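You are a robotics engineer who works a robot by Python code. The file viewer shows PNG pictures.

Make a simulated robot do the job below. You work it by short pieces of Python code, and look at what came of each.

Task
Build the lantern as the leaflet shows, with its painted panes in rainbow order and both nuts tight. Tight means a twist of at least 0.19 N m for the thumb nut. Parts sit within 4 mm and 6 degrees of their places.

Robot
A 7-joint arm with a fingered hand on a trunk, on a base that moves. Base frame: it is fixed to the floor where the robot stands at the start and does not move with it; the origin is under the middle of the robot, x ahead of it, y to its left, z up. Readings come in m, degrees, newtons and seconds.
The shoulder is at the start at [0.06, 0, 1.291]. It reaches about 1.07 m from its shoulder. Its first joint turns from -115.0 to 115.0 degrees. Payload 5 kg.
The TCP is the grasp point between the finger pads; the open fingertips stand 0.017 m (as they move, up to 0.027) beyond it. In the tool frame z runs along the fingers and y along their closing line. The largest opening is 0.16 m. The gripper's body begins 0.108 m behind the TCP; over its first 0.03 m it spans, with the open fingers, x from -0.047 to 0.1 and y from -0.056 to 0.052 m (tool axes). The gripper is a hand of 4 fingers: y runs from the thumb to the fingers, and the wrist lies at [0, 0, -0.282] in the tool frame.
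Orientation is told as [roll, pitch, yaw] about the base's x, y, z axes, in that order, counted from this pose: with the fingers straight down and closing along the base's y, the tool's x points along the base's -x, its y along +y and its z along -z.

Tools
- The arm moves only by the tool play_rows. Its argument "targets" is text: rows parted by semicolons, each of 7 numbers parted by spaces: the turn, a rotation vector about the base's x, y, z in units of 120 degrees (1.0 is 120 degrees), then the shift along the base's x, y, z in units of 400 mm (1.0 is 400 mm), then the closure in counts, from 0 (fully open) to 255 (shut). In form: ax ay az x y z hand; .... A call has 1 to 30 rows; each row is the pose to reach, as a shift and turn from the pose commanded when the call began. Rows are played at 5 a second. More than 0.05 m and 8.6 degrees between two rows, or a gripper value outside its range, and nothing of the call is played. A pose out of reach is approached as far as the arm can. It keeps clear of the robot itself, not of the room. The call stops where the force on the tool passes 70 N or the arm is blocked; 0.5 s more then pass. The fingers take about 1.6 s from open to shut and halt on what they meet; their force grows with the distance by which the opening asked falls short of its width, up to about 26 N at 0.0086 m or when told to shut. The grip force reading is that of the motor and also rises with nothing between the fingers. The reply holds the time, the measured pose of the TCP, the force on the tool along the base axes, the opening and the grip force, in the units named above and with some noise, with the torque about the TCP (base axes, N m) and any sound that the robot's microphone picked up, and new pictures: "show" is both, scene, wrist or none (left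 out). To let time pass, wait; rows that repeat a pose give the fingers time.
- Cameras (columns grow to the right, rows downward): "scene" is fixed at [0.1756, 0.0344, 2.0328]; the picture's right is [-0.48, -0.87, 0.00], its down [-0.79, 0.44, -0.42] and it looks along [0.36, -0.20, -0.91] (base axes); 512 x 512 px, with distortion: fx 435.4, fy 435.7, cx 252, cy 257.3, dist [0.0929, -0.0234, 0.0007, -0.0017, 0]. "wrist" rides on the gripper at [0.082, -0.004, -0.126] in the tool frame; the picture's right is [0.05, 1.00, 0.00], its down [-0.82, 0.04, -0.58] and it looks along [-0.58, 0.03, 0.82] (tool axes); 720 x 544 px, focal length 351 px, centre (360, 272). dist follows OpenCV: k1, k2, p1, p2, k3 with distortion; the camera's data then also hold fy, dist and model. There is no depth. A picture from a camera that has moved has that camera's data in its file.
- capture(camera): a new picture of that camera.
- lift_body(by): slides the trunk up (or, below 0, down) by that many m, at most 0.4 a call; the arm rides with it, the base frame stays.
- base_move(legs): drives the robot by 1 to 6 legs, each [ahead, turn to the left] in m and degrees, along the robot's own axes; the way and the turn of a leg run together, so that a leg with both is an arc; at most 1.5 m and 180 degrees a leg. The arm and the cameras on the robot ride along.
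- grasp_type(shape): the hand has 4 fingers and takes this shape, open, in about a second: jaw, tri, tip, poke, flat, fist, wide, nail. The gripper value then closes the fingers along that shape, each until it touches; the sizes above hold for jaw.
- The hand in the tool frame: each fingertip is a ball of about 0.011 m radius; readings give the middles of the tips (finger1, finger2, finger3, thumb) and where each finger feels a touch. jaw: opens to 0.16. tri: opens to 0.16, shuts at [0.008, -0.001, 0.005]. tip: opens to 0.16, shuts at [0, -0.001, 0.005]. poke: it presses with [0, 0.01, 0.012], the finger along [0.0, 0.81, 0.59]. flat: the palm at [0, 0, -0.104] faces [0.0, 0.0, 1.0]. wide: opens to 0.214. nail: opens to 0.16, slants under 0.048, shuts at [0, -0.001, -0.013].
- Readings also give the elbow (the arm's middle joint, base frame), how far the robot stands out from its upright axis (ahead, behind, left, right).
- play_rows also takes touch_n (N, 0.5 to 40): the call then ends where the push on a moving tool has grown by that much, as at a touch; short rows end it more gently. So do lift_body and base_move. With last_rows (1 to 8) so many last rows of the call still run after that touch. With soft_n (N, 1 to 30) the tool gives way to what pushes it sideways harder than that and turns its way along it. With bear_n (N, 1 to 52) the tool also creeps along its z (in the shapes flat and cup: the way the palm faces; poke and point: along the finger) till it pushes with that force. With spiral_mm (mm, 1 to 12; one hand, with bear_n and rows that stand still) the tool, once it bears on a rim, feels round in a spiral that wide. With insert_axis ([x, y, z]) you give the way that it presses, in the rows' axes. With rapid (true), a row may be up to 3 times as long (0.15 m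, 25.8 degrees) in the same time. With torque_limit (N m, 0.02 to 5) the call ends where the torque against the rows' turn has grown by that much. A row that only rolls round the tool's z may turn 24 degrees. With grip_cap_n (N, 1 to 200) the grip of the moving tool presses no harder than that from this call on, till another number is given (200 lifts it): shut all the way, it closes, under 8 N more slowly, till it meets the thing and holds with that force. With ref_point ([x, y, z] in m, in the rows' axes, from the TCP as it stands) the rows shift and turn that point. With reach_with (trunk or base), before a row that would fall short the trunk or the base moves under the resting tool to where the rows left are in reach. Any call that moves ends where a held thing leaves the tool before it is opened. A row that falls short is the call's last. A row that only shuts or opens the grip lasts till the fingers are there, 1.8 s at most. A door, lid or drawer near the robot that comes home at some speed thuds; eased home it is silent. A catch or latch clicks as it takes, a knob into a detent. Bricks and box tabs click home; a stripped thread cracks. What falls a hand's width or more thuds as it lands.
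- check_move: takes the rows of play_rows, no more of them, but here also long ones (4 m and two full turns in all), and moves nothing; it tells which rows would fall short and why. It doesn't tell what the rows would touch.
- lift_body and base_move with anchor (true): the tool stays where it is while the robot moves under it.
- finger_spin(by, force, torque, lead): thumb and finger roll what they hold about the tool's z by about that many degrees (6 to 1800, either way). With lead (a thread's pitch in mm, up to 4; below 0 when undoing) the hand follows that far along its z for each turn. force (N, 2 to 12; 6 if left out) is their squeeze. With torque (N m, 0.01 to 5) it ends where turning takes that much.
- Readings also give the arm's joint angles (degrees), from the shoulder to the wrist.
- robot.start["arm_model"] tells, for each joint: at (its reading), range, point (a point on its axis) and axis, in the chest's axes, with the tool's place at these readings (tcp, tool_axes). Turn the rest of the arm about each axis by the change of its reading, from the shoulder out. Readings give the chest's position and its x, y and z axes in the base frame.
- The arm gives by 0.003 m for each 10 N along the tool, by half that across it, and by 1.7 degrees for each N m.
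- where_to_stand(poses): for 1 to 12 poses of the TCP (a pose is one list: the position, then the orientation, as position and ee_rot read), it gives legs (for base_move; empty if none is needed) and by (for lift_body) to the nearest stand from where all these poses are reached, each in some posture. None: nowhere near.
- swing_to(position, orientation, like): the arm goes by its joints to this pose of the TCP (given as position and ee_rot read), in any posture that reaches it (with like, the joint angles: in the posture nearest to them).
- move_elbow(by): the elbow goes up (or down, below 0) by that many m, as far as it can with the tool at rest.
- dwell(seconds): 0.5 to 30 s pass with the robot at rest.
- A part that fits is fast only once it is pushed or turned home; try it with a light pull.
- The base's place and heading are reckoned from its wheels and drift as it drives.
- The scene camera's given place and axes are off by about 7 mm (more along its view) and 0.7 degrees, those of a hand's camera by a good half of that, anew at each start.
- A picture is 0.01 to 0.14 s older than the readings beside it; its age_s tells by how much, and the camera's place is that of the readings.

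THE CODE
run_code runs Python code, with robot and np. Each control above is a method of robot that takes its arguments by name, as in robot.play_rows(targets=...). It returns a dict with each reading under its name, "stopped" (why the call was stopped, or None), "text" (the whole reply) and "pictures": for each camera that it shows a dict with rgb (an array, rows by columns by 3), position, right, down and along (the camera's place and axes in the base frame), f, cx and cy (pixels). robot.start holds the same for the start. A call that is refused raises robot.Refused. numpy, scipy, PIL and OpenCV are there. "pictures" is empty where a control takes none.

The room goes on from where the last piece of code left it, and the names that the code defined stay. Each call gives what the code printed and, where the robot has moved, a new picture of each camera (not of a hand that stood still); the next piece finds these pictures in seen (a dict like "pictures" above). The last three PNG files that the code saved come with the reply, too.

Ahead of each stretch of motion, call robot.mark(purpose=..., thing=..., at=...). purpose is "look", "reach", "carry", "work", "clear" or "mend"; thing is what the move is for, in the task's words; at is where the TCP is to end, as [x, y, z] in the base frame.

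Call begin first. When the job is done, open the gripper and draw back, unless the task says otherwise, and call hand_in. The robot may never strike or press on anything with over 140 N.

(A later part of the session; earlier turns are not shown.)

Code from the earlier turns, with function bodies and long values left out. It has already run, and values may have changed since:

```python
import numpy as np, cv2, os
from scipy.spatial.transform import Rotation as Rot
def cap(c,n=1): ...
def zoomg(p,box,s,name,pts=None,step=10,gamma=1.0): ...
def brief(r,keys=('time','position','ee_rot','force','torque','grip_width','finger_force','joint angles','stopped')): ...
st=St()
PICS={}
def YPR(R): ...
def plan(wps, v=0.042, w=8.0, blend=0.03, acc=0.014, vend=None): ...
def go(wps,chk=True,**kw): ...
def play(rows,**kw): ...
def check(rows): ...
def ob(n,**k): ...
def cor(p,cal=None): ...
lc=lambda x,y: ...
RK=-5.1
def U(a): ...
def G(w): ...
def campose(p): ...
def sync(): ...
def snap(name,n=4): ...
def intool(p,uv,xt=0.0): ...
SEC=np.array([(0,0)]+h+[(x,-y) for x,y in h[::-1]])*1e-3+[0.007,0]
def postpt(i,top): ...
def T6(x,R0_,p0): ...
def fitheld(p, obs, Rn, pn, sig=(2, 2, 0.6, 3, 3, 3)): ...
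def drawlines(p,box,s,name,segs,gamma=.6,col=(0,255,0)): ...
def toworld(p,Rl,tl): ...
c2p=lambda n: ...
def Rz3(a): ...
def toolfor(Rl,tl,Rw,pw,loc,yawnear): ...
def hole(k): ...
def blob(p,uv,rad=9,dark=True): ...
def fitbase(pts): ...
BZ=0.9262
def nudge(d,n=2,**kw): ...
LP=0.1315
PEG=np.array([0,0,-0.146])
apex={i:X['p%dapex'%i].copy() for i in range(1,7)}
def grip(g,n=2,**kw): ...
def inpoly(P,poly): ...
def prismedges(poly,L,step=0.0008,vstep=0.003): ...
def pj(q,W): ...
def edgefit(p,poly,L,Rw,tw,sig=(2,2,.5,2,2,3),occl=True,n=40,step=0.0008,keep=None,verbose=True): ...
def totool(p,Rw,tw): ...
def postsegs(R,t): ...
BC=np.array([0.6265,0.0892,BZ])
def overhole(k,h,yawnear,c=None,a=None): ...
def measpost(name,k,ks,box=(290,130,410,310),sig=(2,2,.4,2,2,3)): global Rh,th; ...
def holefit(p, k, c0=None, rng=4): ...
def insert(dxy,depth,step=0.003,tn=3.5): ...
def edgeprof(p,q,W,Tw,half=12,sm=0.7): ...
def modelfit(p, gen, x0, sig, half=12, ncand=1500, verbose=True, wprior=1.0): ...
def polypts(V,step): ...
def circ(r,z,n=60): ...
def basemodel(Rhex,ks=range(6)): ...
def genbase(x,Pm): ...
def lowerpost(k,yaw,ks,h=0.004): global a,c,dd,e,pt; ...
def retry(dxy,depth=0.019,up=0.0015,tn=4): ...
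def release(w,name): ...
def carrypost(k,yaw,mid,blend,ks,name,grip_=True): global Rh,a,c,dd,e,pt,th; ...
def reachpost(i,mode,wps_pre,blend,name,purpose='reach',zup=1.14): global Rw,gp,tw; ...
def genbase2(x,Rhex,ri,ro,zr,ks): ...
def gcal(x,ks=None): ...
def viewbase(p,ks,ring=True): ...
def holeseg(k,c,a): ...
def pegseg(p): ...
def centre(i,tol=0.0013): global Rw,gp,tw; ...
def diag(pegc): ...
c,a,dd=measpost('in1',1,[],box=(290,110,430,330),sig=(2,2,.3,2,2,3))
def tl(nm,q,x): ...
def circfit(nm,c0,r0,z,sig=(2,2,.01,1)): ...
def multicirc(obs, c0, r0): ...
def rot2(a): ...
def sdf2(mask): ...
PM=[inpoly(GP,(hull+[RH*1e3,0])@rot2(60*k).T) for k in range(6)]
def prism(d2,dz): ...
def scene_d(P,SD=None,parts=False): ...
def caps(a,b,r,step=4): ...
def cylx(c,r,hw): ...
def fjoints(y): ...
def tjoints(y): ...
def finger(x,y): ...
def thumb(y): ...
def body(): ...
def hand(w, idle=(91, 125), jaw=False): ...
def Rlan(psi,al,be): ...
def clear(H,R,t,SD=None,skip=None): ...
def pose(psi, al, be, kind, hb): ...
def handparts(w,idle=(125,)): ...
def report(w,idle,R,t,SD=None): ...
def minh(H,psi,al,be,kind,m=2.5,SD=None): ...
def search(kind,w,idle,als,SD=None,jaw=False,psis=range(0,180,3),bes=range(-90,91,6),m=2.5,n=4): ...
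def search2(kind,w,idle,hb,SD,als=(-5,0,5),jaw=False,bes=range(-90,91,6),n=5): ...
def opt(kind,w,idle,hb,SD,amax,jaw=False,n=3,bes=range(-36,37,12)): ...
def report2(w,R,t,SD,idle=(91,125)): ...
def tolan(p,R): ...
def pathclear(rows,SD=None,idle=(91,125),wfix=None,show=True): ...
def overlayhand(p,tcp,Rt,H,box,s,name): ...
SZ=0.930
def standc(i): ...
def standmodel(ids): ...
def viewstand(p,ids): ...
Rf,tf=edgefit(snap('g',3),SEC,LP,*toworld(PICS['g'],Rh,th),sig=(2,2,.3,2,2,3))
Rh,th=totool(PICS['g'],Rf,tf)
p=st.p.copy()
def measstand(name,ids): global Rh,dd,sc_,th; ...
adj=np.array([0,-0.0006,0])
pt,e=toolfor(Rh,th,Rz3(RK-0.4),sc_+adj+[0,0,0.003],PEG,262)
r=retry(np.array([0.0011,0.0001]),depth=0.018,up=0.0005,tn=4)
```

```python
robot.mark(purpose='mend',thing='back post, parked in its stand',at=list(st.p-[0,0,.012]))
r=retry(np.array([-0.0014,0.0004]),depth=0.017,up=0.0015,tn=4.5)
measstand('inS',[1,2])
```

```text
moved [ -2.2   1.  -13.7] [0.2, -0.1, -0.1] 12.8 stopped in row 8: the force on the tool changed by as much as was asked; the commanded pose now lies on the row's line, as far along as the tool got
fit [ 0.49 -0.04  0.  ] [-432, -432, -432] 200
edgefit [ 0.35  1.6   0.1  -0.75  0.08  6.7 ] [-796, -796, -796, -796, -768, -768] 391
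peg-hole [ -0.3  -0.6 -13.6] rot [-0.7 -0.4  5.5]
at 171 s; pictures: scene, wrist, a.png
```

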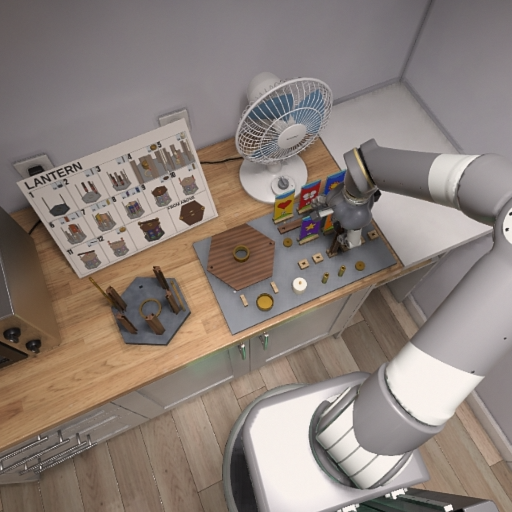

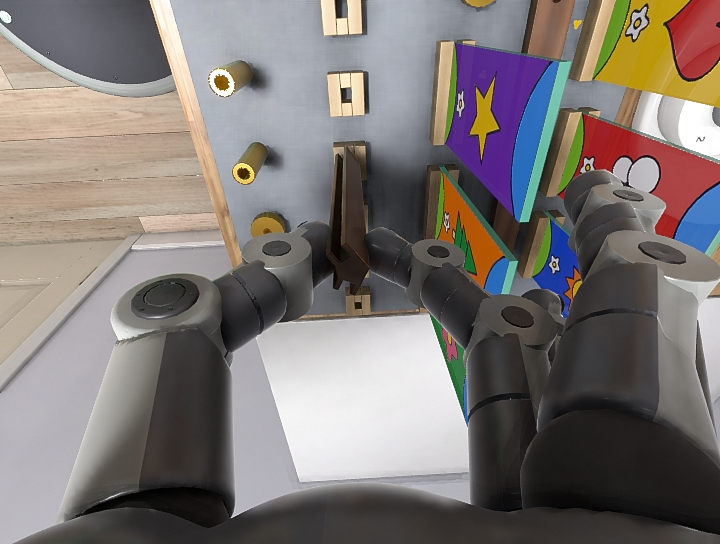

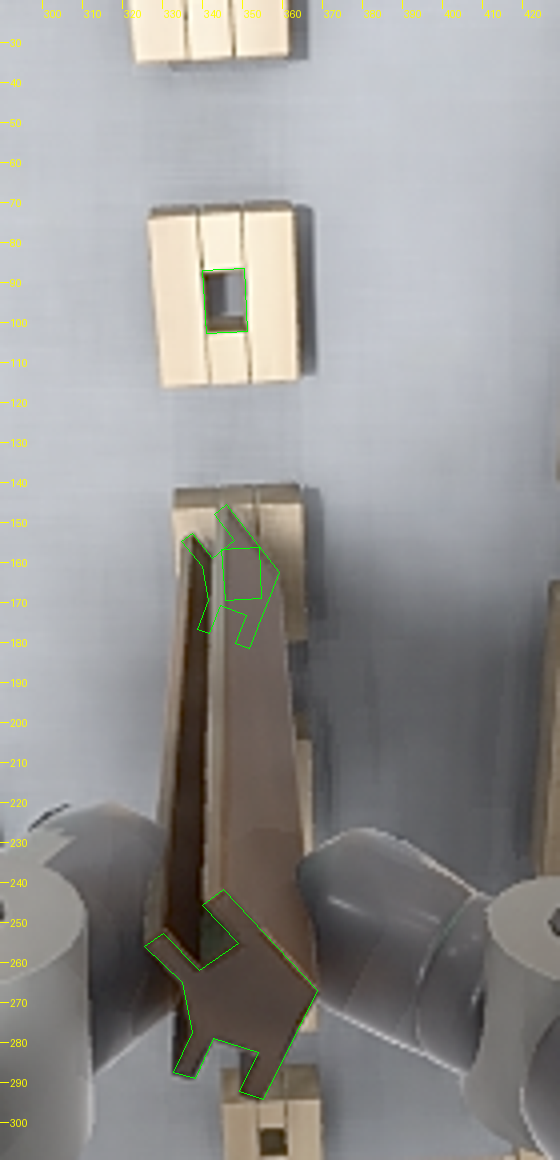

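```python
SD0=sdf2(np.any([PM[k] for k in range(1,6)],0))
report2(9,*pose(90,-4.5,0,'C',14),SD0)
r=release(0.036,'back post, parked in its stand'); assert r['grip_width']>0.028
P=snap('relS',3)
CUP=np.array([0.4945,-0.1819,0.938])
def RT(psi,al=0,be=0): return Rlan(psi,al,be)
def EE(R,near): e=YPR(R); e[0]=near+((e[0]-near+180)%360-180); return e
Rc=RT(420,-4.5); ec=EE(Rc,420)
def cuppinch(c,depth): return c-0.0213*U(510)-[0,0,depth]-Rc@np.array([0,-0.0005,0.005])
gp=cuppinch(CUP,0.0055); p=st.p.copy()
robot.mark(purpose='reach',thing='candle cup',at=list(gp))
wps=[([p[0],p[1],1.105],None,G(0.036)),([0.52,-0.33,1.11],320,G(0.02)),([gp[0],gp[1]-0.01,1.06],ec,G(0.013)),(gp+[0,0,0.022],ec,G(0.013))]
rows,_=plan(wps,blend=[0.02,0.05,0.04],acc=0.012,w=11); print(len(rows),check(rows)); print(np.array([np.r_[x[0],YPR(x[1])[0]] for x in rows]))
```

```text
f2      post/rod/plate/counter [27.  62.4  3.6 16.6] at tool [ 0. 15.  6.]
  thumb   post/rod/plate/counter [37.1 61.2  1.  14. ] at tool [  0. -17.   4.]
  body    post/rod/plate/counter [ -1.2  26.6 121.4 134.4] at tool [  73.   -4. -129.]
  f3_91   post/rod/plate/counter [ 6.5 51.1 10.1 23.1] at tool [-20.  94. -17.]
  f3_125  post/rod/plate/counter [ 7.  51.1 35.  46.1] at tool [-30.  95. -48.]
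  f1_91   post/rod/plate/counter [ 6.5 31.7 10.1 23.1] at tool [ 20.  94. -17.]
  f1_125  post/rod/plate/counter [ 7.  31.7 35.  46.1] at tool [ 30.  95. -48.]
released 172.0 0.0355 [0.1, 0.2, -0.5]
21 every row is in reach
fingertips at the last pose, as now bent (base frame): [[0.392, -0.155, 0.984], [0.488, -0.177, 0.956], [0.422, -0.103, 0.984], [0.539, -0.206, 0.953]]
[[   0.531    -0.4199    1.0623 -100.2741]
 [   0.531    -0.4199    1.0829 -100.2741]
 [   0.5298   -0.4106    1.1035  -94.0022]
 [   0.5279   -0.395     1.1064  -83.5319]
 [   0.526    -0.3793    1.1073  -73.0617]
 [   0.5242   -0.3638    1.1078  -62.5902]
 [   0.5225   -0.3487    1.1072  -52.1158]
 [   0.5211   -0.3341    1.1055  -41.6404]
 [   0.5199   -0.3197    1.1029  -31.1658]
 [   0.5188   -0.3058    1.0993  -20.6934]
 [   0.5179   -0.2921    1.095   -10.2241]
 [   0.5171   -0.2787    1.0899    0.2417]
 [   0.5164   -0.2653    1.0846   10.7067]
 [   0.5156   -0.252     1.0794   21.1716]
 [   0.5149   -0.2387    1.0742   31.6365]
 [   0.5141   -0.2251    1.0671   42.1014]
 [   0.5134   -0.211     1.0539   52.5664]
 [   0.5129   -0.1986    1.0209   59.9864]
 [   0.5129   -0.1954    0.9891   60.    ]
 [   0.5129   -0.1934    0.9686   60.    ]
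 [   0.5129   -0.1925    0.9595   60.    ]]
at 172 s; pictures: scene, wrist
```

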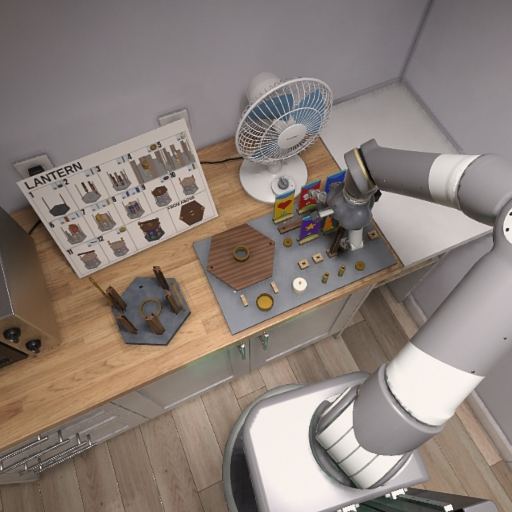

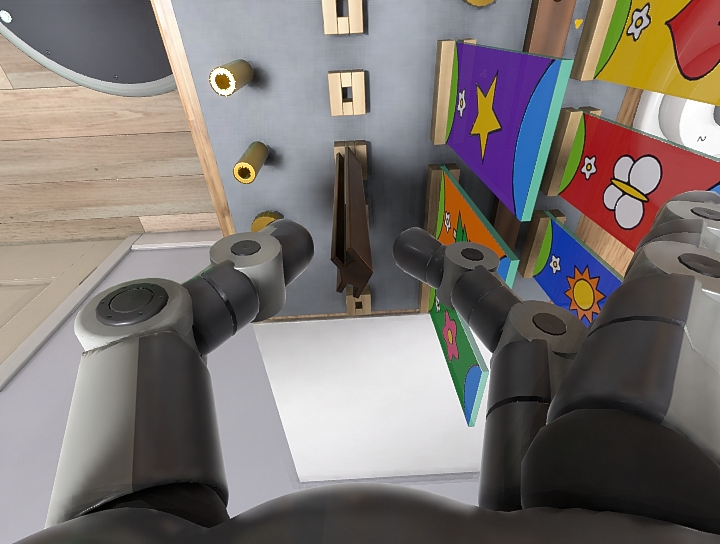

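```python
r=go(wps,blend=[0.02,0.05,0.04],acc=0.012,w=11); sync(); brief(r); print((st.p-gp)*1e3)
def ringsegs(c,R,rz): return [np.vstack([circ(r_,z_,48)[0],circ(r_,z_,48)[0][:1]])@R.T+c for r_,z_ in rz]
def occmask(p,W,w=None):
    # points hidden by the fingers
    q=cor(p); t=np.array(p['tips'])*1e3; H=np.vstack([finger(0,t[1,1]),thumb(t[3,1]),finger(30,t[0,1])]); Cw=H[:,:3]@p['Rt'].T*1e-3+p['tcp']
    d=W-q['position'];L=np.linalg.norm(d,axis=1);d=d/L[:,None]; v=Cw-q['position']; s=d@v.T
    dist=np.sqrt(np.maximum((v**2).sum(1)[None]-s**2,0)); return ((dist<H[:,3]*1e-3+0.001)&(s<L[:,None]+0.004)).any(1)
def cupfit(p,c0,R0_=np.eye(3),sig=(2,2,1.5,.01,.01),ro=.0225,ri=.020,h=.0195,floor=.0165):
    q=cor(p); L=[circ(ro,0,90),circ(ri,0,90)]
    v=R0_.T@(q['position']-c0); 
    b=circ(ro,-h,90); k=(b[0][:,:2]@v[:2])>ro*ro*1.5; L.append((b[0][k],b[1][k]))
    if floor:
        b=circ(ri,-floor,90); x=b[0]+(v-b[0])*(floor/(v[2]+floor)); k=np.linalg.norm(x[:,:2],axis=1)<ri-.001; L.append((b[0][k],b[1][k]))
    P=np.vstack([l[0] for l in L]);T=np.vstack([l[1] for l in L]); k=~occmask(p,P@R0_.T+c0); P,T=P[k],T[k]
    def gen(x): R=Rot.from_rotvec(np.radians([x[3],x[4],0])).as_matrix()@R0_; return P@R.T+c0+x[:3]*1e-3,T@R.T
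    x=modelfit(p,gen,np.zeros(5),sig,half=14,ncand=1000); return c0+x[:3]*1e-3,Rot.from_rotvec(np.radians([x[3],x[4],0])).as_matrix()@R0_
P=snap('precup',4); cc,Rcup=cupfit(P,CUP); print(cc)
CRZ=[(.0225,0),(.02,0),(.0225,-.0195),(.02,-.0165)]
drawlines(P,(290,130,500,310),5,'a.png',ringsegs(cc,Rcup,CRZ))
Sx=cap('scene',6); overlayhand(Sx,st.p,st.R,hand(13,(125,)),(220,230,370,350),8,'b.png')
```

```text
{'time': 176.8, 'position': [0.513, -0.1894, 0.9581], 'ee_rot': [4.8, -0.1, 59.7], 'force': [0.1, -0.5, 0.3], 'torque': [0.01, -0.01, -0.02], 'grip_width': 0.0124, 'finger_force': 0.0, 'joint angles': [48.6, 56.8, 60.6, 128.1, -85.4, 57.6, -117.2], 'stopped': None}
[ 0.1973  2.5769 19.9973]
fit [-0.62  1.69 -0.03  0.   -0.  ] [-324, -324, -324] 178
[ 0.4939 -0.1802  0.938 ]
at 177 s; pictures: scene, wrist, a.png, b.png
```

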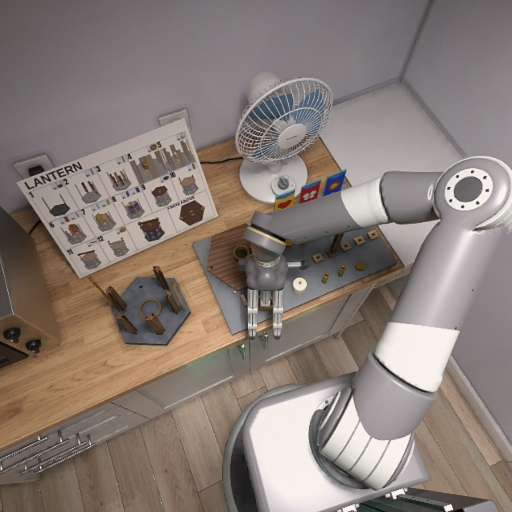

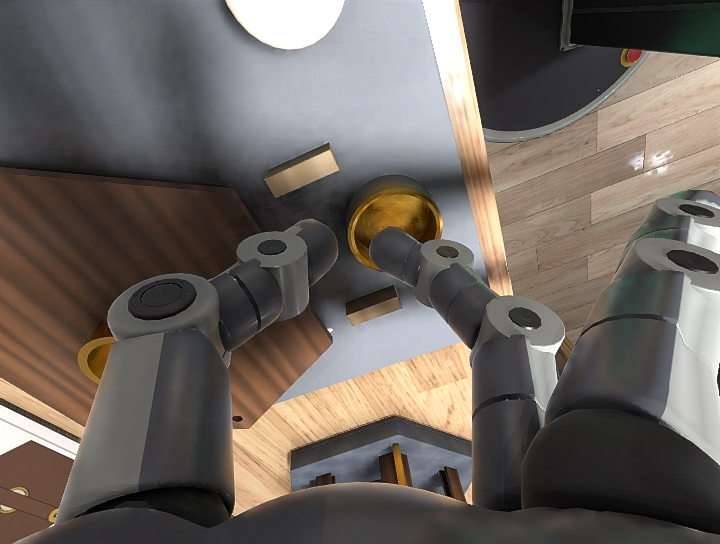

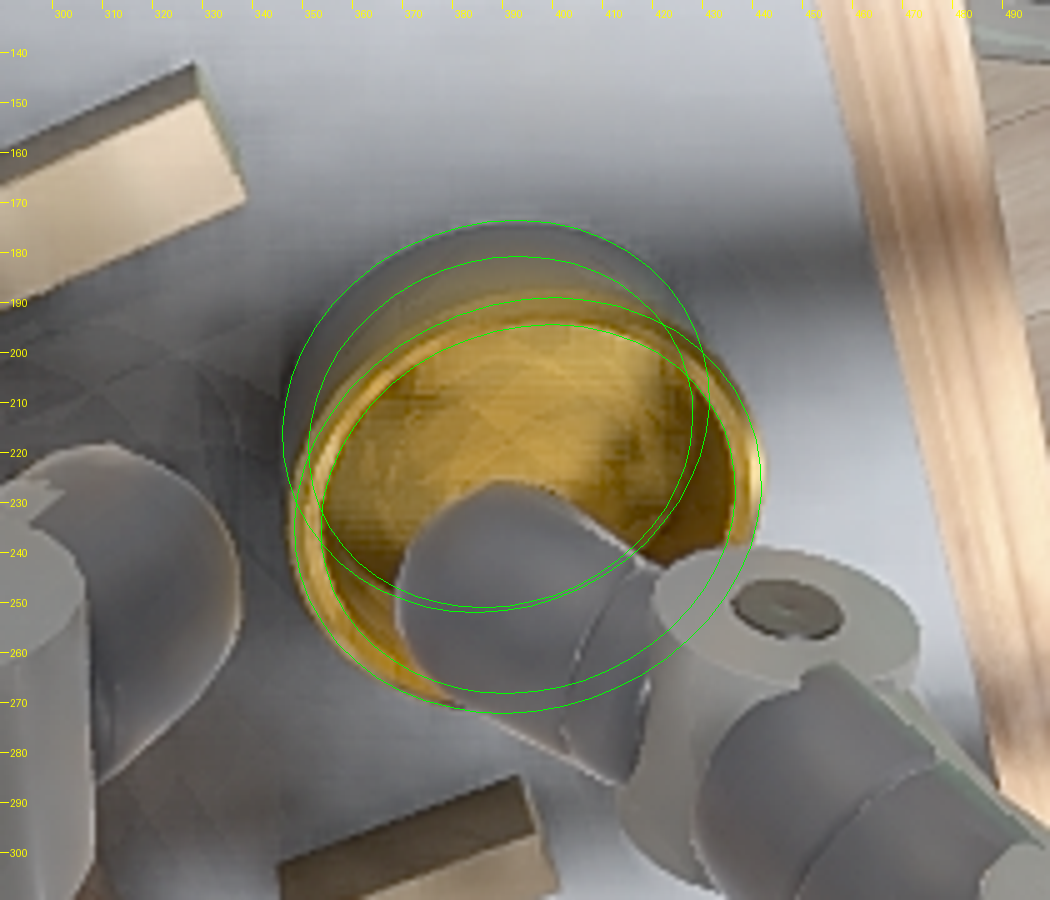

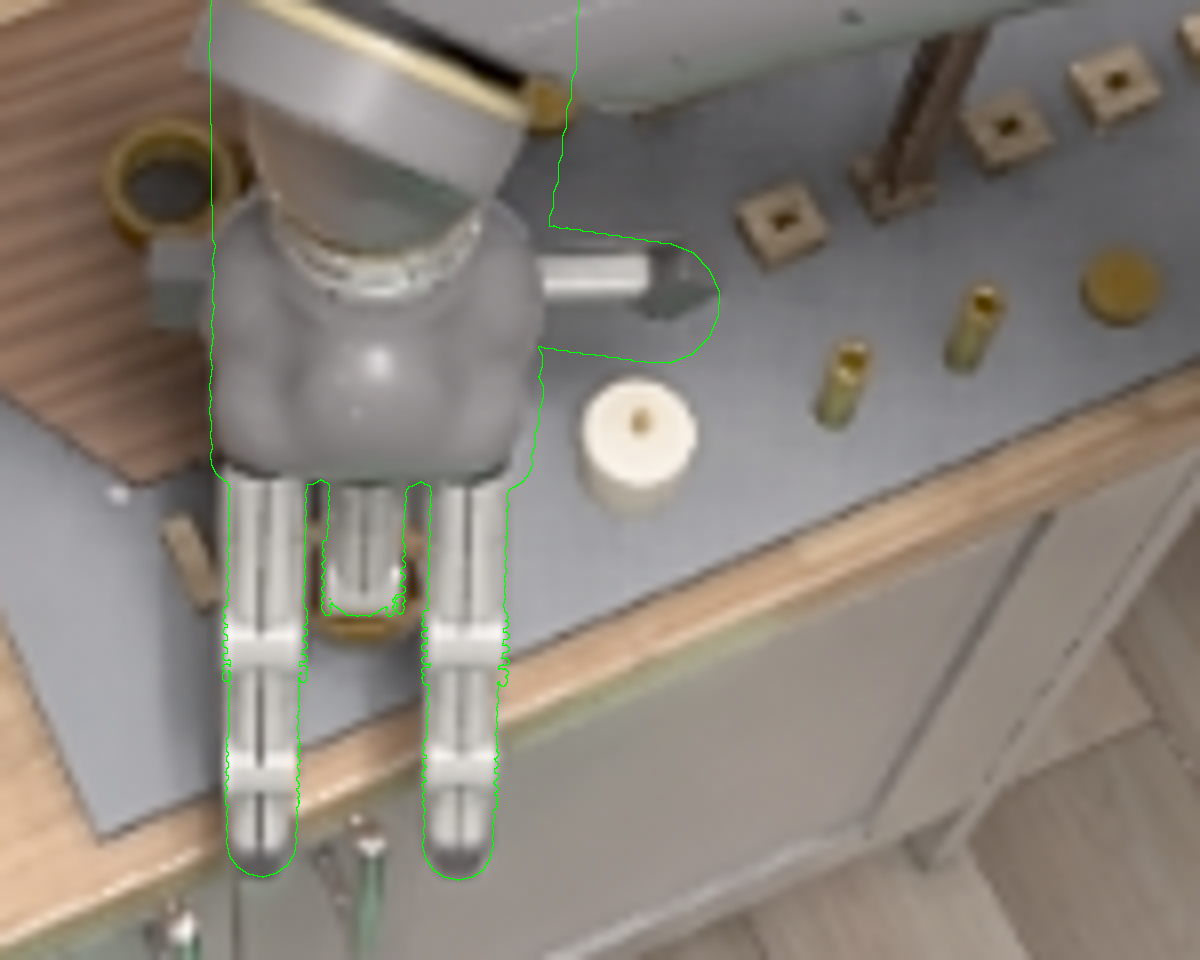

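```python
p=snap('cupA')
from PIL import Image
Image.fromarray(p['rgb']).save('a.png')
print(st.last['fingertips'], st.last['joint angles'])
```

```text
[[0.0302, 0.122, -0.0119], [0.0001, 0.0169, 0.0059], [-0.0302, 0.1247, -0.0149], [0.0, -0.0198, 0.004]] [48.6, 56.8, 60.6, 128.1, -85.4, 57.6, -117.2]
at 177 s; pictures: a.png
```

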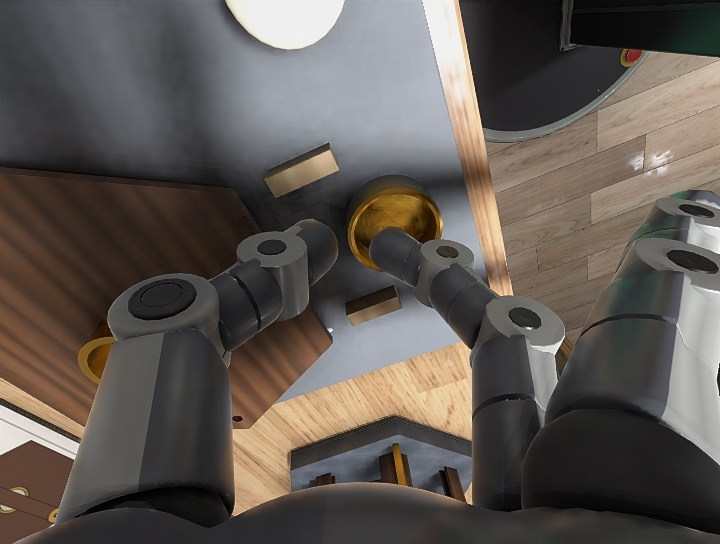

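```python
cc,Rcup=cupfit(p,cc); print(cc)
gp=cuppinch(cc,0.0055); print(gp,(gp-st.p)*1e3)
def cupd(W,c,ro=22.5,ri=20,h=19.5,fl=16.5):
    r=np.hypot(*(W[:,:2]-c[:2]).T); z=W[:,2]-c[2]
    dr=np.maximum(np.maximum(ri-r,r-ro),0); dz=np.maximum(z,0); d1=np.hypot(dr,dz)
    return np.minimum(d1,np.where(r<ro,z+fl,99))
for w in (12.4,2.5):
    for nm,H in (('f',finger(0,w/2+10.6)),('t',thumb(-(w/2+12.8)))):
        W=H[:,:3]@Rc.T+gp*1e3; d=cupd(W,cc*1e3)-H[:,3]; print(w,nm,d.min().round(1),H[d.argmin()].round(1))
drawlines(p,(320,150,470,300),5,'a.png',ringsegs(cc,Rcup,CRZ))
```

```text
fit [-0. -0. -0.  0. -0.] [-313, -313, -313] 173
[ 0.4939 -0.1802  0.938 ]
[ 0.5122 -0.1908  0.9375] [ -0.8181  -0.8851 -20.0317]
12.4 f 0.7 [ 0.  16.8  6.  10.6]
12.4 t 4.7 [  0.  -19.    4.   12.6]
2.5 f 0.4 [ 0.  11.8  6.  10.6]
2.5 t -0.2 [  0.  -14.    4.   12.6]
at 177 s; pictures: a.png
```

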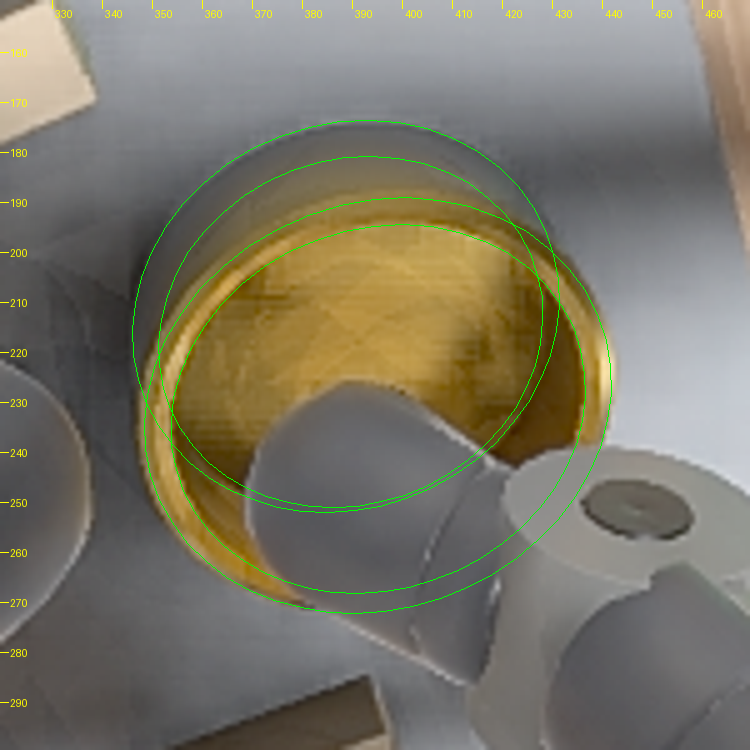

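```python
gp=cuppinch(cc,0.005)
robot.mark(purpose='reach',thing='candle cup',at=list(gp))
r=go([(gp,ec,G(0.013))],acc=0.005,v=0.006,chk=False,touch_n=2.5); sync(); brief(r); print((st.p-gp)*1e3, r.get('touch'), r['fingertips'])
p=snap('cupB'); c2,R2=cupfit(p,cc); print(c2); print('hand-target',((st.p-cuppinch(c2,0.005))*1e3).round(1),(st.R.T@(st.p-cuppinch(c2,0.005))*1e3).round(1))
drawlines(p,(290,160,470,340),4.5,'a.png',ringsegs(c2,R2,CRZ))
```

```text
STOPPED stopped in row 4: the force on the tool changed by as much as was asked; the commanded pose now lies on the row's line, as far along as the tool got
{'time': 178.4, 'position': [0.5116, -0.1916, 0.9432], 'ee_rot': [4.3, 0.1, 59.7], 'force': [-0.3, -1.0, 1.6], 'torque': [0.04, 0.03, 0.02], 'grip_width': 0.0128, 'finger_force': 0.0, 'joint angles': [47.9, 58.2, 58.9, 128.4, -88.3, 56.5, -114.7], 'stopped': "stopped in row 4: the force on the tool changed by as much as was asked; the commanded pose now lies on the row's line, as far along as the tool got"}
[-0.6883 -0.3862  5.6436] [None, [-0.0003, 0.0155, 0.0183], None, None] [[0.0302, 0.122, -0.0119], [0.0001, 0.0169, 0.0059], [-0.0302, 0.1247, -0.0149], [0.0, -0.0183, 0.0042]]
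fit [ 1.31  0.05 -1.33  0.    0.  ] [-315, -315, -315] 177
[ 0.4952 -0.1802  0.9366]
hand-target [-2.  -0.4  7. ] [ 1.4  2.  -6.8]
at 178 s; pictures: scene, wrist, a.png
```

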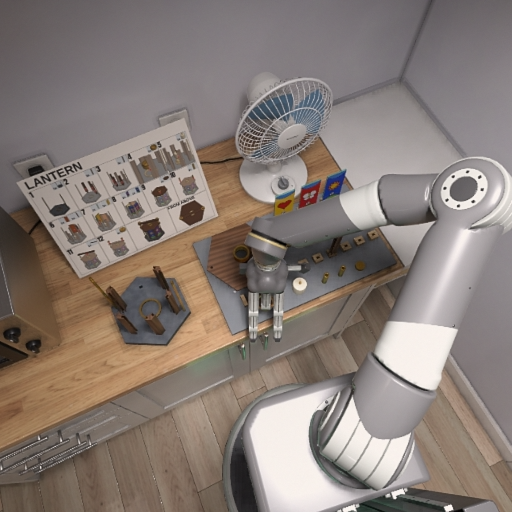

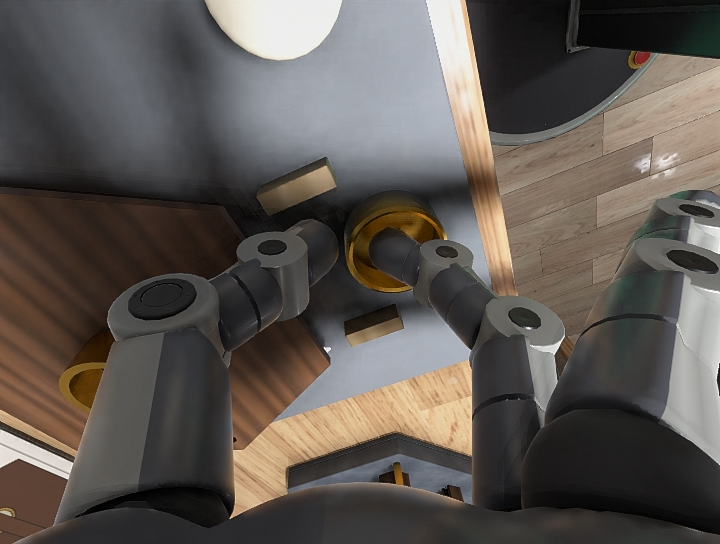

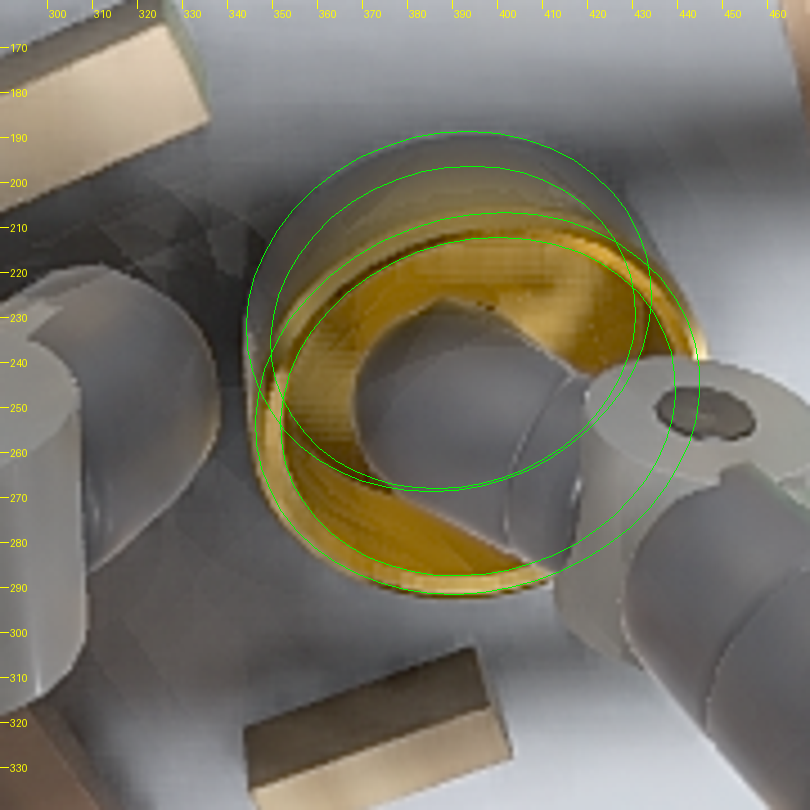

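```python
p=snap('cupB',8)
zoomg(p,(320,170,470,320),6,'a.png',gamma=.6)
zoomg(PICS['cupA'],(320,150,470,300),6,'b.png',gamma=.6)
print(list(PICS.keys()))
```

```text
['parts0', 'parts1', 'base0', 'scene0', 'pre2', 'grip2', 'lift2', 'over0', 'near0', 'near0b', 'in0', 'in0b', 'rel0', 'pre1', 'grip1', 'over4', 'near4', 'in4', 'rel4', 'pre4_', 'g', 'over5', 'near5', 'in5', 'rel5', 'pre3_', 'over2', 'near2', 'in2', 'rel2', 'pre5_', 'c', 'over3', 'near3', 'in3', 'rel3', 'pre6', 'g6', 'over1', 'near1', 'in1', 'rel1', 'pre0', 'overS', 'nearS', 'inS', 'relS', 'precup', 'cupA', 'cupB']
at 178 s; pictures: a.png, b.png
```

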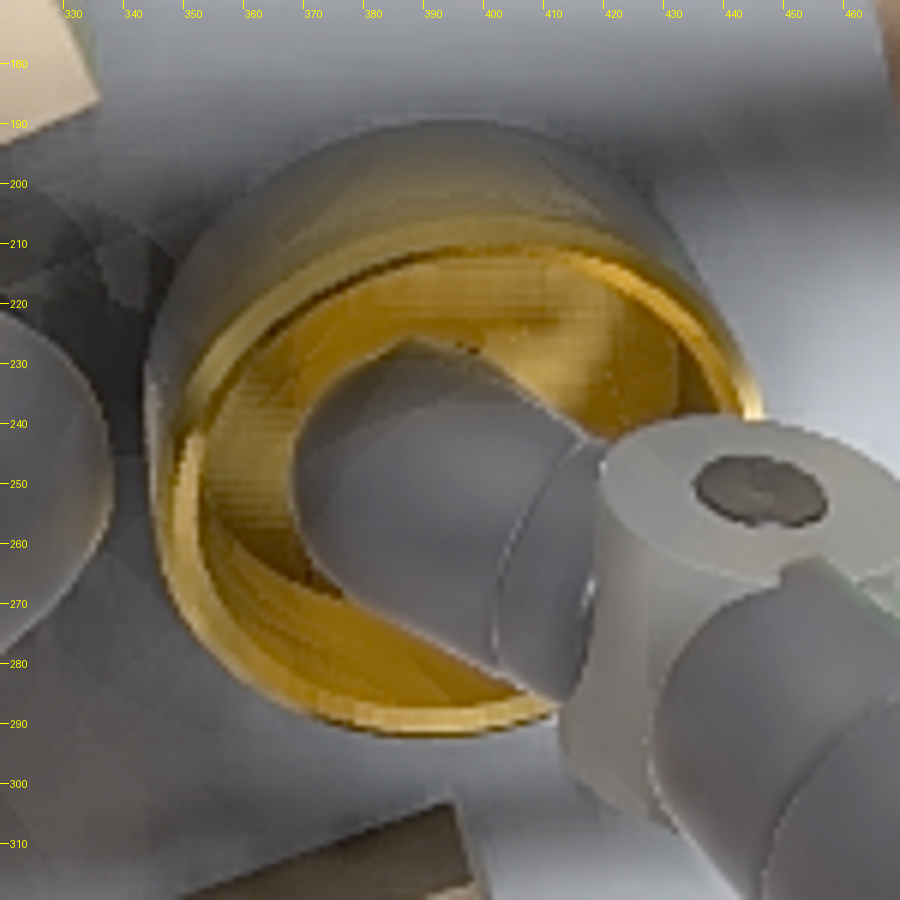

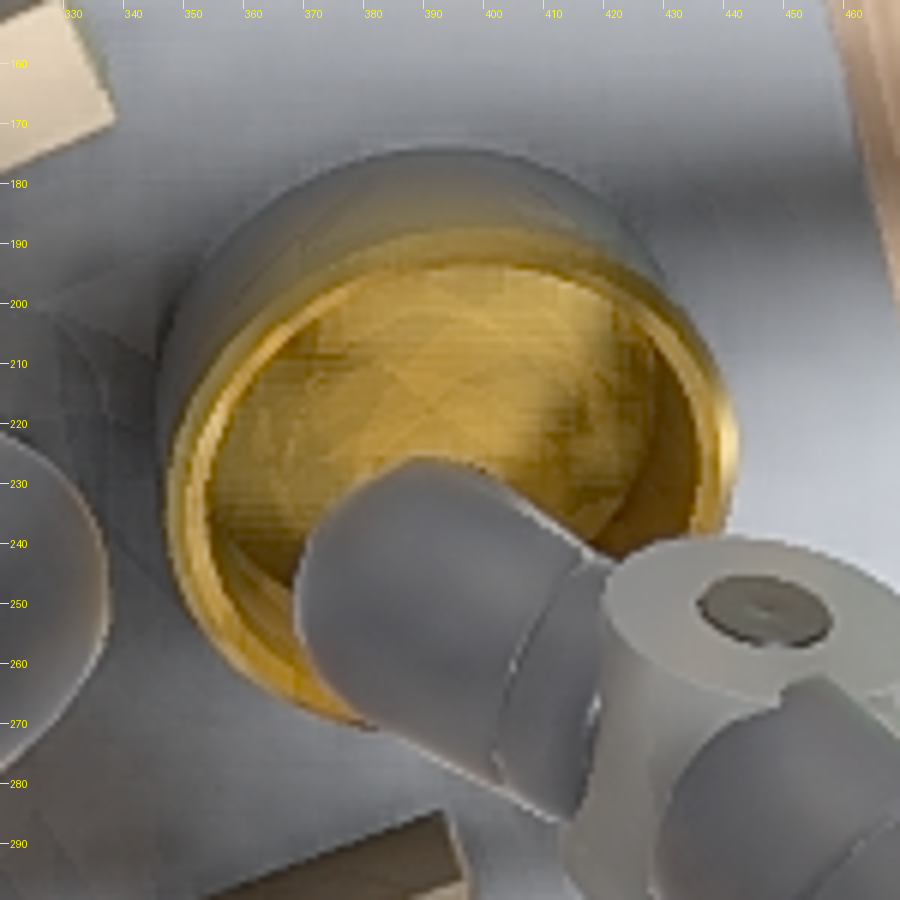

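```python
r=grip(255,2,grip_cap_n=8)
p=snap('cupC',6); c3,R3=cupfit(p,c2,sig=(2,2,3,3,3)); print(c3,Rot.from_matrix(R3).as_rotvec(degrees=True))
for t in r['touch']:
    if t: print('touch world',(st.p+st.R@np.array(t)).round(4))
for i in (1,3): print('ball',(st.p+st.R@np.array(r['fingertips'][i])).round(4))
drawlines(p,(290,160,470,340),4.5,'a.png',ringsegs(c3,R3,CRZ))
zoomg(p,(290,160,470,340),4.5,'b.png',gamma=.6)
```

```text
t 179.7 w 0.0 F 7.4 touch [None, [-0.0001, 0.0018, 0.008], None, [-0.0007, -0.0018, 0.005]] tips [[0.0297, 0.1166, -0.0074], [-0.0005, 0.0092, 0.0063], [-0.0297, 0.1185, -0.0094], [0.0001, -0.0125, 0.0042]] force [0.1, -0.9, 0.3] None
fit [-1.1   0.5  -0.73  2.44 -0.39] [-226, -226, -226] 136
[ 0.4941 -0.1797  0.9359] [ 2.4382 -0.3878  0.    ]
touch world [ 0.5096 -0.1901  0.9358]
touch world [ 0.5132 -0.1915  0.9385]
ball [ 0.5036 -0.1861  0.938 ]
ball [ 0.5221 -0.1976  0.9385]
at 180 s; pictures: scene, wrist, a.png, b.png
```

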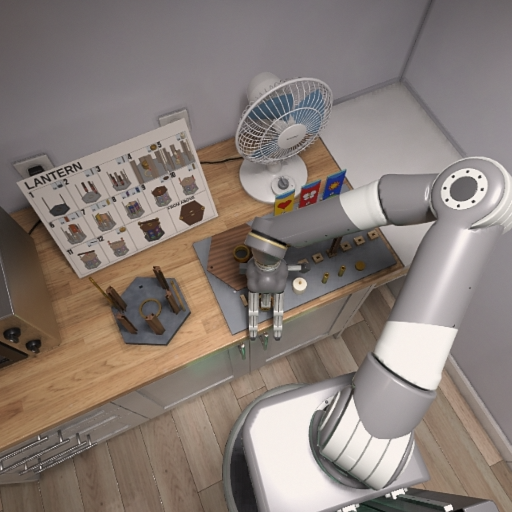

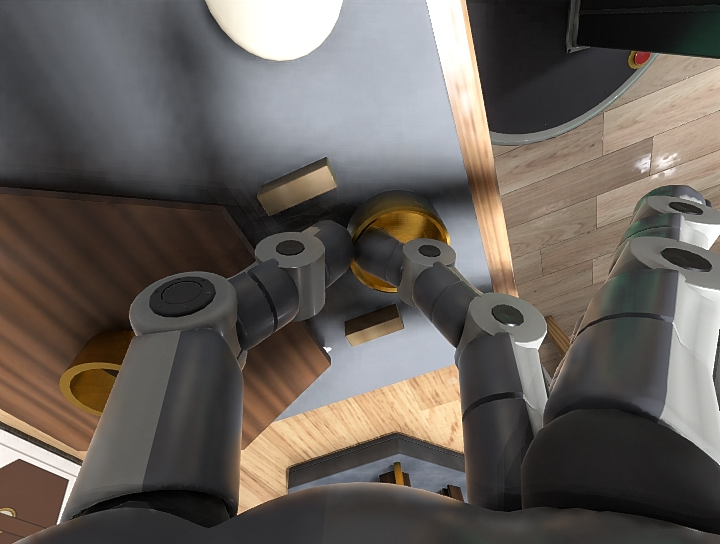

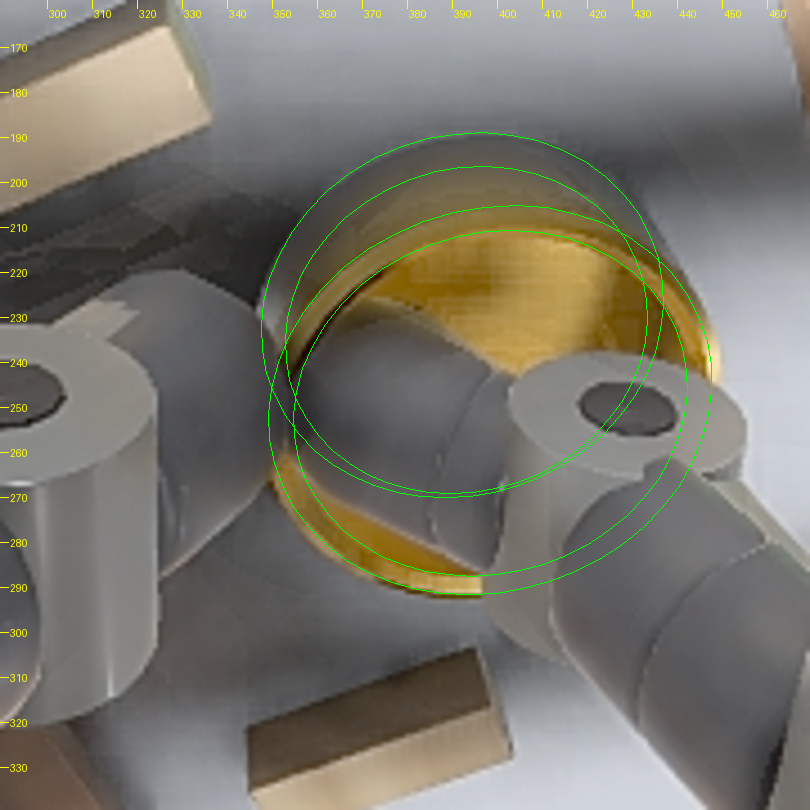

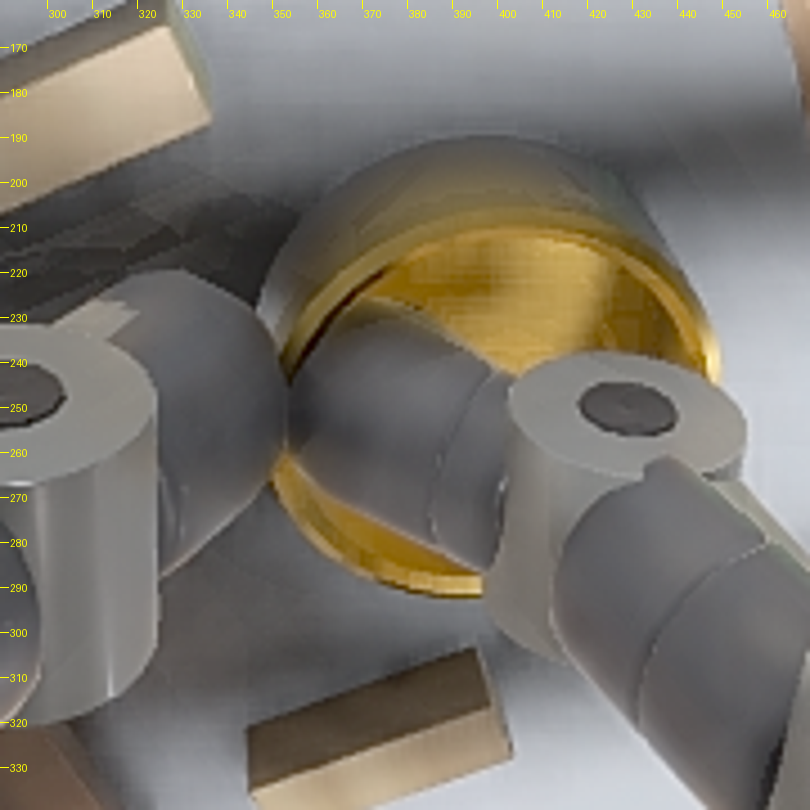

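```python
robot.mark(purpose='carry',thing='candle cup',at=list(st.p+[0,0,.005]))
p0=st.p.copy(); Rk=st.R.copy()
r=play([(p0+[0,0,.001],Rk,255),(p0+[0,0,.003],Rk,255),(p0+[0,0,.005],Rk,255)],grip_cap_n=10); sync(); brief(r); print(r['touch'],r['fingertips'])
p=snap('cupD',6); c4,R4=cupfit(p,c3+(st.p-p0),sig=(2,2,4,5,5)); print(c4,Rot.from_matrix(R4).as_rotvec(degrees=True),st.p-p0)
drawlines(p,(290,160,470,340),4.5,'a.png',ringsegs(c4,R4,CRZ))
zoomg(p,(290,160,470,340),4.5,'b.png',gamma=.6)
```

```text
{'time': 180.8, 'position': [0.5115, -0.1914, 0.9478], 'ee_rot': [4.3, 0.1, 59.7], 'force': [0.3, 1.3, -0.6], 'torque': [0.01, -0.02, -0.01], 'grip_width': 0.0, 'finger_force': 9.8, 'joint angles': [48.2, 57.6, 59.5, 128.6, -87.7, 56.7, -115.1], 'stopped': None}
[None, [0.0007, 0.0022, 0.0061], None, [-0.0007, -0.0006, 0.0053]] [[0.0301, 0.0967, 0.0026], [-0.0005, 0.0092, 0.0063], [-0.0297, 0.0989, 0.0026], [0.0001, -0.0125, 0.0042]]
fit [-0.35  0.47 -0.83  2.13 -2.66] [-225, -225, -225] 134
[ 0.4937 -0.1804  0.938 ] [ 2.1334 -2.6632  0.    ] [-0.0001 -0.0012  0.0029]
at 181 s; pictures: scene, wrist, a.png, b.png
```

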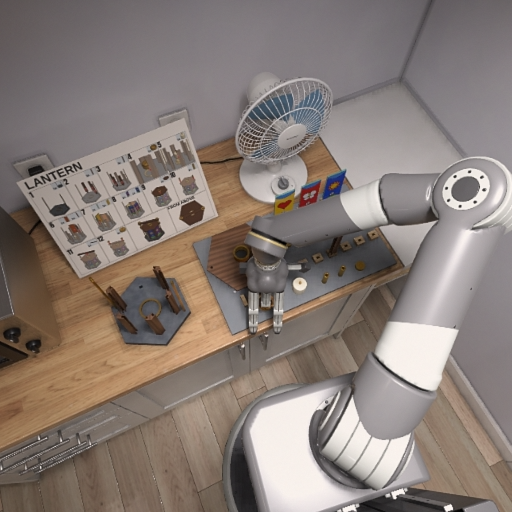

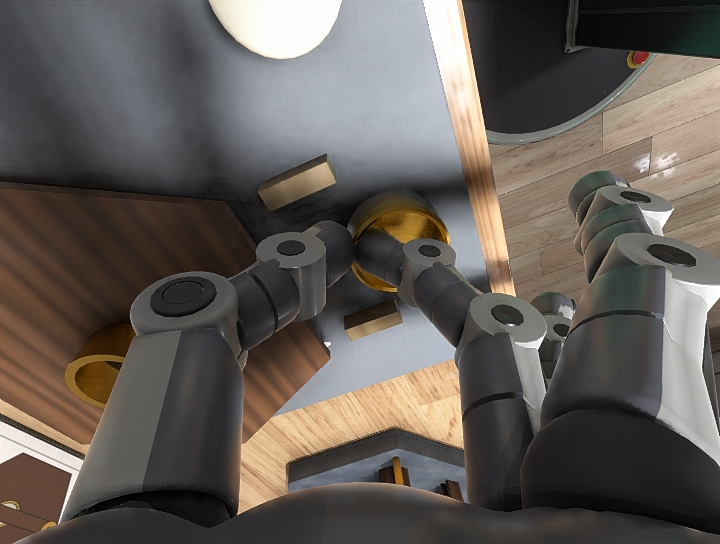

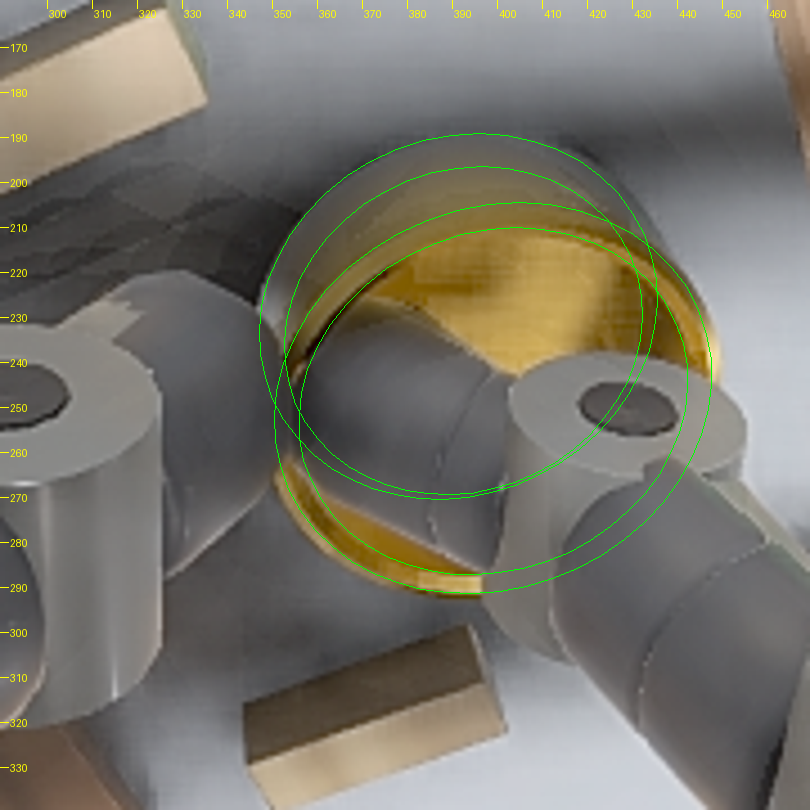

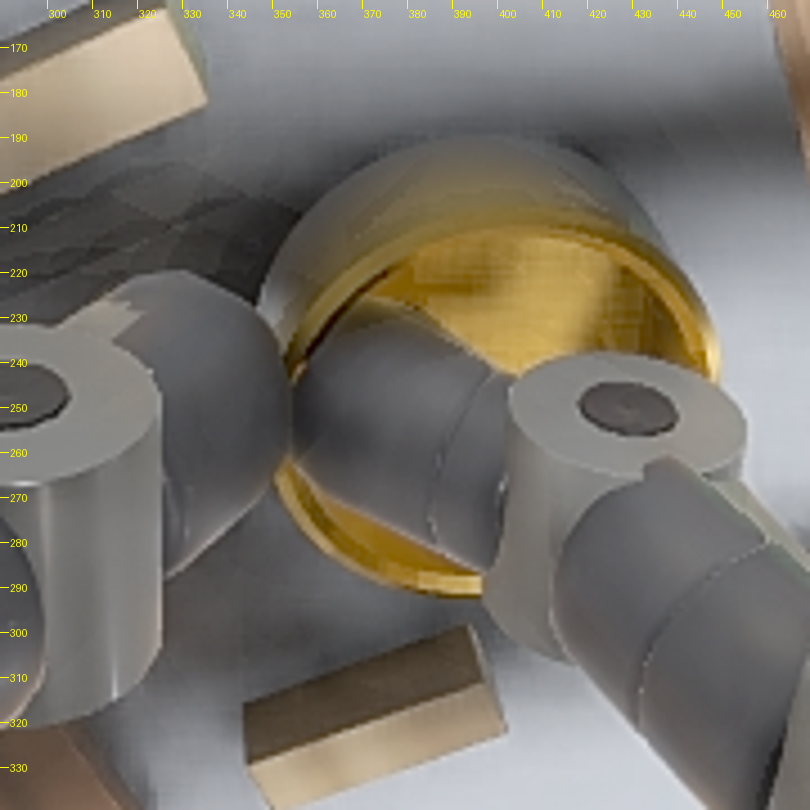

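```python
for nm,(cx,Rx) in {'cupC':(c3,R3),'cupD':(c4,R4)}.items():
    Rl_,tl_=totool(PICS[nm],Rx,cx); print(nm,(tl_*1e3).round(1),PICS[nm]['tcp'],Rl_[:,2].round(3))
cuph=np.array([0.0,0.0222,0.0058])
Rp=RT(448,-4.5); ep=EE(Rp,448)
zseat=0.9442+(BZ-0.918)
off=Rp@cuph; seat=np.r_[BC[:2]-off[:2],zseat]; print(seat,ep)
Rl,t=tolan(seat,Rp)
for dz in (0,10,30,60,100): print(dz); report2(10,Rl,t+[0,0,dz],SD0)
wps=[(st.p+[0,0,.05],None,255),([0.535,-0.03,1.10],(440,0,4.5),255),([0.58,0.088,1.115],ep,255),(np.r_[seat[:2],1.115],ep,255),(np.r_[seat[:2],1.085],ep,255)]
rows,_=plan(wps,blend=[.03,.06,.04,.02],acc=0.010); print(len(rows)); pathclear(rows,SD0,wfix=2); print(check(rows))
```

```text
cupC [-1.3 20.4  9.3] [ 0.5116 -0.1914  0.9436] [ 0.04   0.06  -0.997]
cupD [-1.5 20.9 10.2] [ 0.5116 -0.1926  0.9465] [ 0.055  0.096 -0.994]
[0.6491 0.0884 0.9524] [448.    0.    4.5]
0
  f2      post/rod/plate/counter [27.6 62.5 10.8 23.8] at tool [ 0. 16.  6.]
  thumb   post/rod/plate/counter [37.2 61.2  8.2 21.2] at tool [  0. -18.   4.]
  body    post/rod/plate/counter [  5.7  26.8 128.6 141.6] at tool [  73.   -4. -129.]
  f3_91   post/rod/plate/counter [ 6.5 50.5 17.3 30.3] at tool [-20.  94. -17.]
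  f3_125  post/rod/plate/counter [ 7.  50.5 41.8 53.4] at tool [-30.  98. -44.]
  f1_91   post/rod/plate/counter [ 6.5 31.7 17.3 30.3] at tool [ 20.  94. -17.]
  f1_125  post/rod/plate/counter [ 7.  31.7 41.8 53.4] at tool [ 30.  98. -44.]
10
  f2      post/rod/plate/counter [27.6 62.5 20.8 33.8] at tool [ 0. 16.  6.]
  thumb   post/rod/plate/counter [37.2 61.2 18.2 31.2] at tool [  0. -18.   4.]
  body    post/rod/plate/counter [ 14.7  27.3 138.6 151.6] at tool [ -39.   -6. -116.]
  f3_91   post/rod/plate/counter [ 6.5 50.5 27.3 40.3] at tool [-20.  94. -17.]
  f3_125  post/rod/plate/counter [ 7.  50.5 51.6 63.4] at tool [-30.  98. -44.]
  f1_91   post/rod/plate/counter [ 6.5 31.7 27.3 40.3] at tool [ 20.  94. -17.]
  f1_125  post/rod/plate/counter [ 7.  31.7 51.6 63.4] at tool [ 30.  98. -44.]
30
  f2      post/rod/plate/counter [27.6 62.5 40.8 53.8] at tool [  0.  51. -48.]
  thumb   post/rod/plate/counter [37.2 61.2 38.2 51.2] at tool [-12. -18. -15.]
  body    post/rod/plate/counter [ 33.4  27.3 158.6 171.6] at tool [ -39.  -16. -116.]
  f3_91   post/rod/plate/counter [ 6.5 50.5 47.3 60.3] at tool [-20.  94. -17.]
  f3_125  post/rod/plate/counter [ 7.  50.5 71.3 83.4] at tool [-30.  98. -44.]
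  f1_91   post/rod/plate/counter [ 6.5 31.7 47.3 60.3] at tool [ 20.  94. -17.]
  f1_125  post/rod/plate/counter [ 7.  31.7 71.3 83.4] at tool [ 30.  98. -44.]
60
  f2      post/rod/plate/counter [28.1 62.5 70.8 83.8] at tool [  0.  51. -48.]
  thumb   post/rod/plate/counter [37.2 61.2 68.2 81.2] at tool [-12. -18. -15.]
  body    post/rod/plate/counter [ 61.   27.3 188.6 201.6] at tool [ -39.  -16. -116.]
  f3_91   post/rod/plate/counter [ 6.5 51.  77.3 90.3] at tool [-20.  94. -17.]
  f3_125  post/rod/plate/counter [  7.2  51.  101.  113.4] at tool [-20. 100. -32.]
  f1_91   post/rod/plate/counter [ 6.5 31.7 77.3 90.3] at tool [ 20.  94. -17.]
  f1_125  post/rod/plate/counter [  7.2  31.7 101.  113.4] at tool [ 20. 100. -32.]
100
  f2      post/rod/plate/counter [ 40.4  62.5 110.8 123.8] at tool [  0.  38. -17.]
  thumb   post/rod/plate/counter [ 37.4  61.2 108.2 121.2] at tool [-12. -19. -10.]
  body    post/rod/plate/counter [ 99.5  39.4 228.6 241.6] at tool [ -39.  -16. -116.]
  f3_91   post/rod/plate/counter [  7.   56.7 117.3 130.3] at tool [-30.  91.   5.]
  f3_125  post/rod/plate/counter [ 27.6  56.7 140.9 153.4] at tool [-20. 105. -23.]
  f1_91   post/rod/plate/counter [  7.   31.7 117.3 130.3] at tool [30. 91.  5.]
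  f1_125  post/rod/plate/counter [ 27.6  31.7 140.9 153.4] at tool [ 20. 105. -23.]
15
clear post [99, 99, 99, 99, 99, 115, 83, 55, 36, 33, 41, 48, 45, 30, 23] 
      rod  [99, 99, 99, 99, 99, 77, 63, 26, -11, -1, 35, 46, 34, 33, 32] plate/counter [99. 99.]
every row is in reach
fingertips at the last pose, as now bent (base frame): [[0.552, 0.062, 1.091], [0.64, 0.09, 1.081], [0.552, 0.122, 1.091], [0.661, 0.089, 1.082]]
at 181 s; pictures: scene, wrist
```

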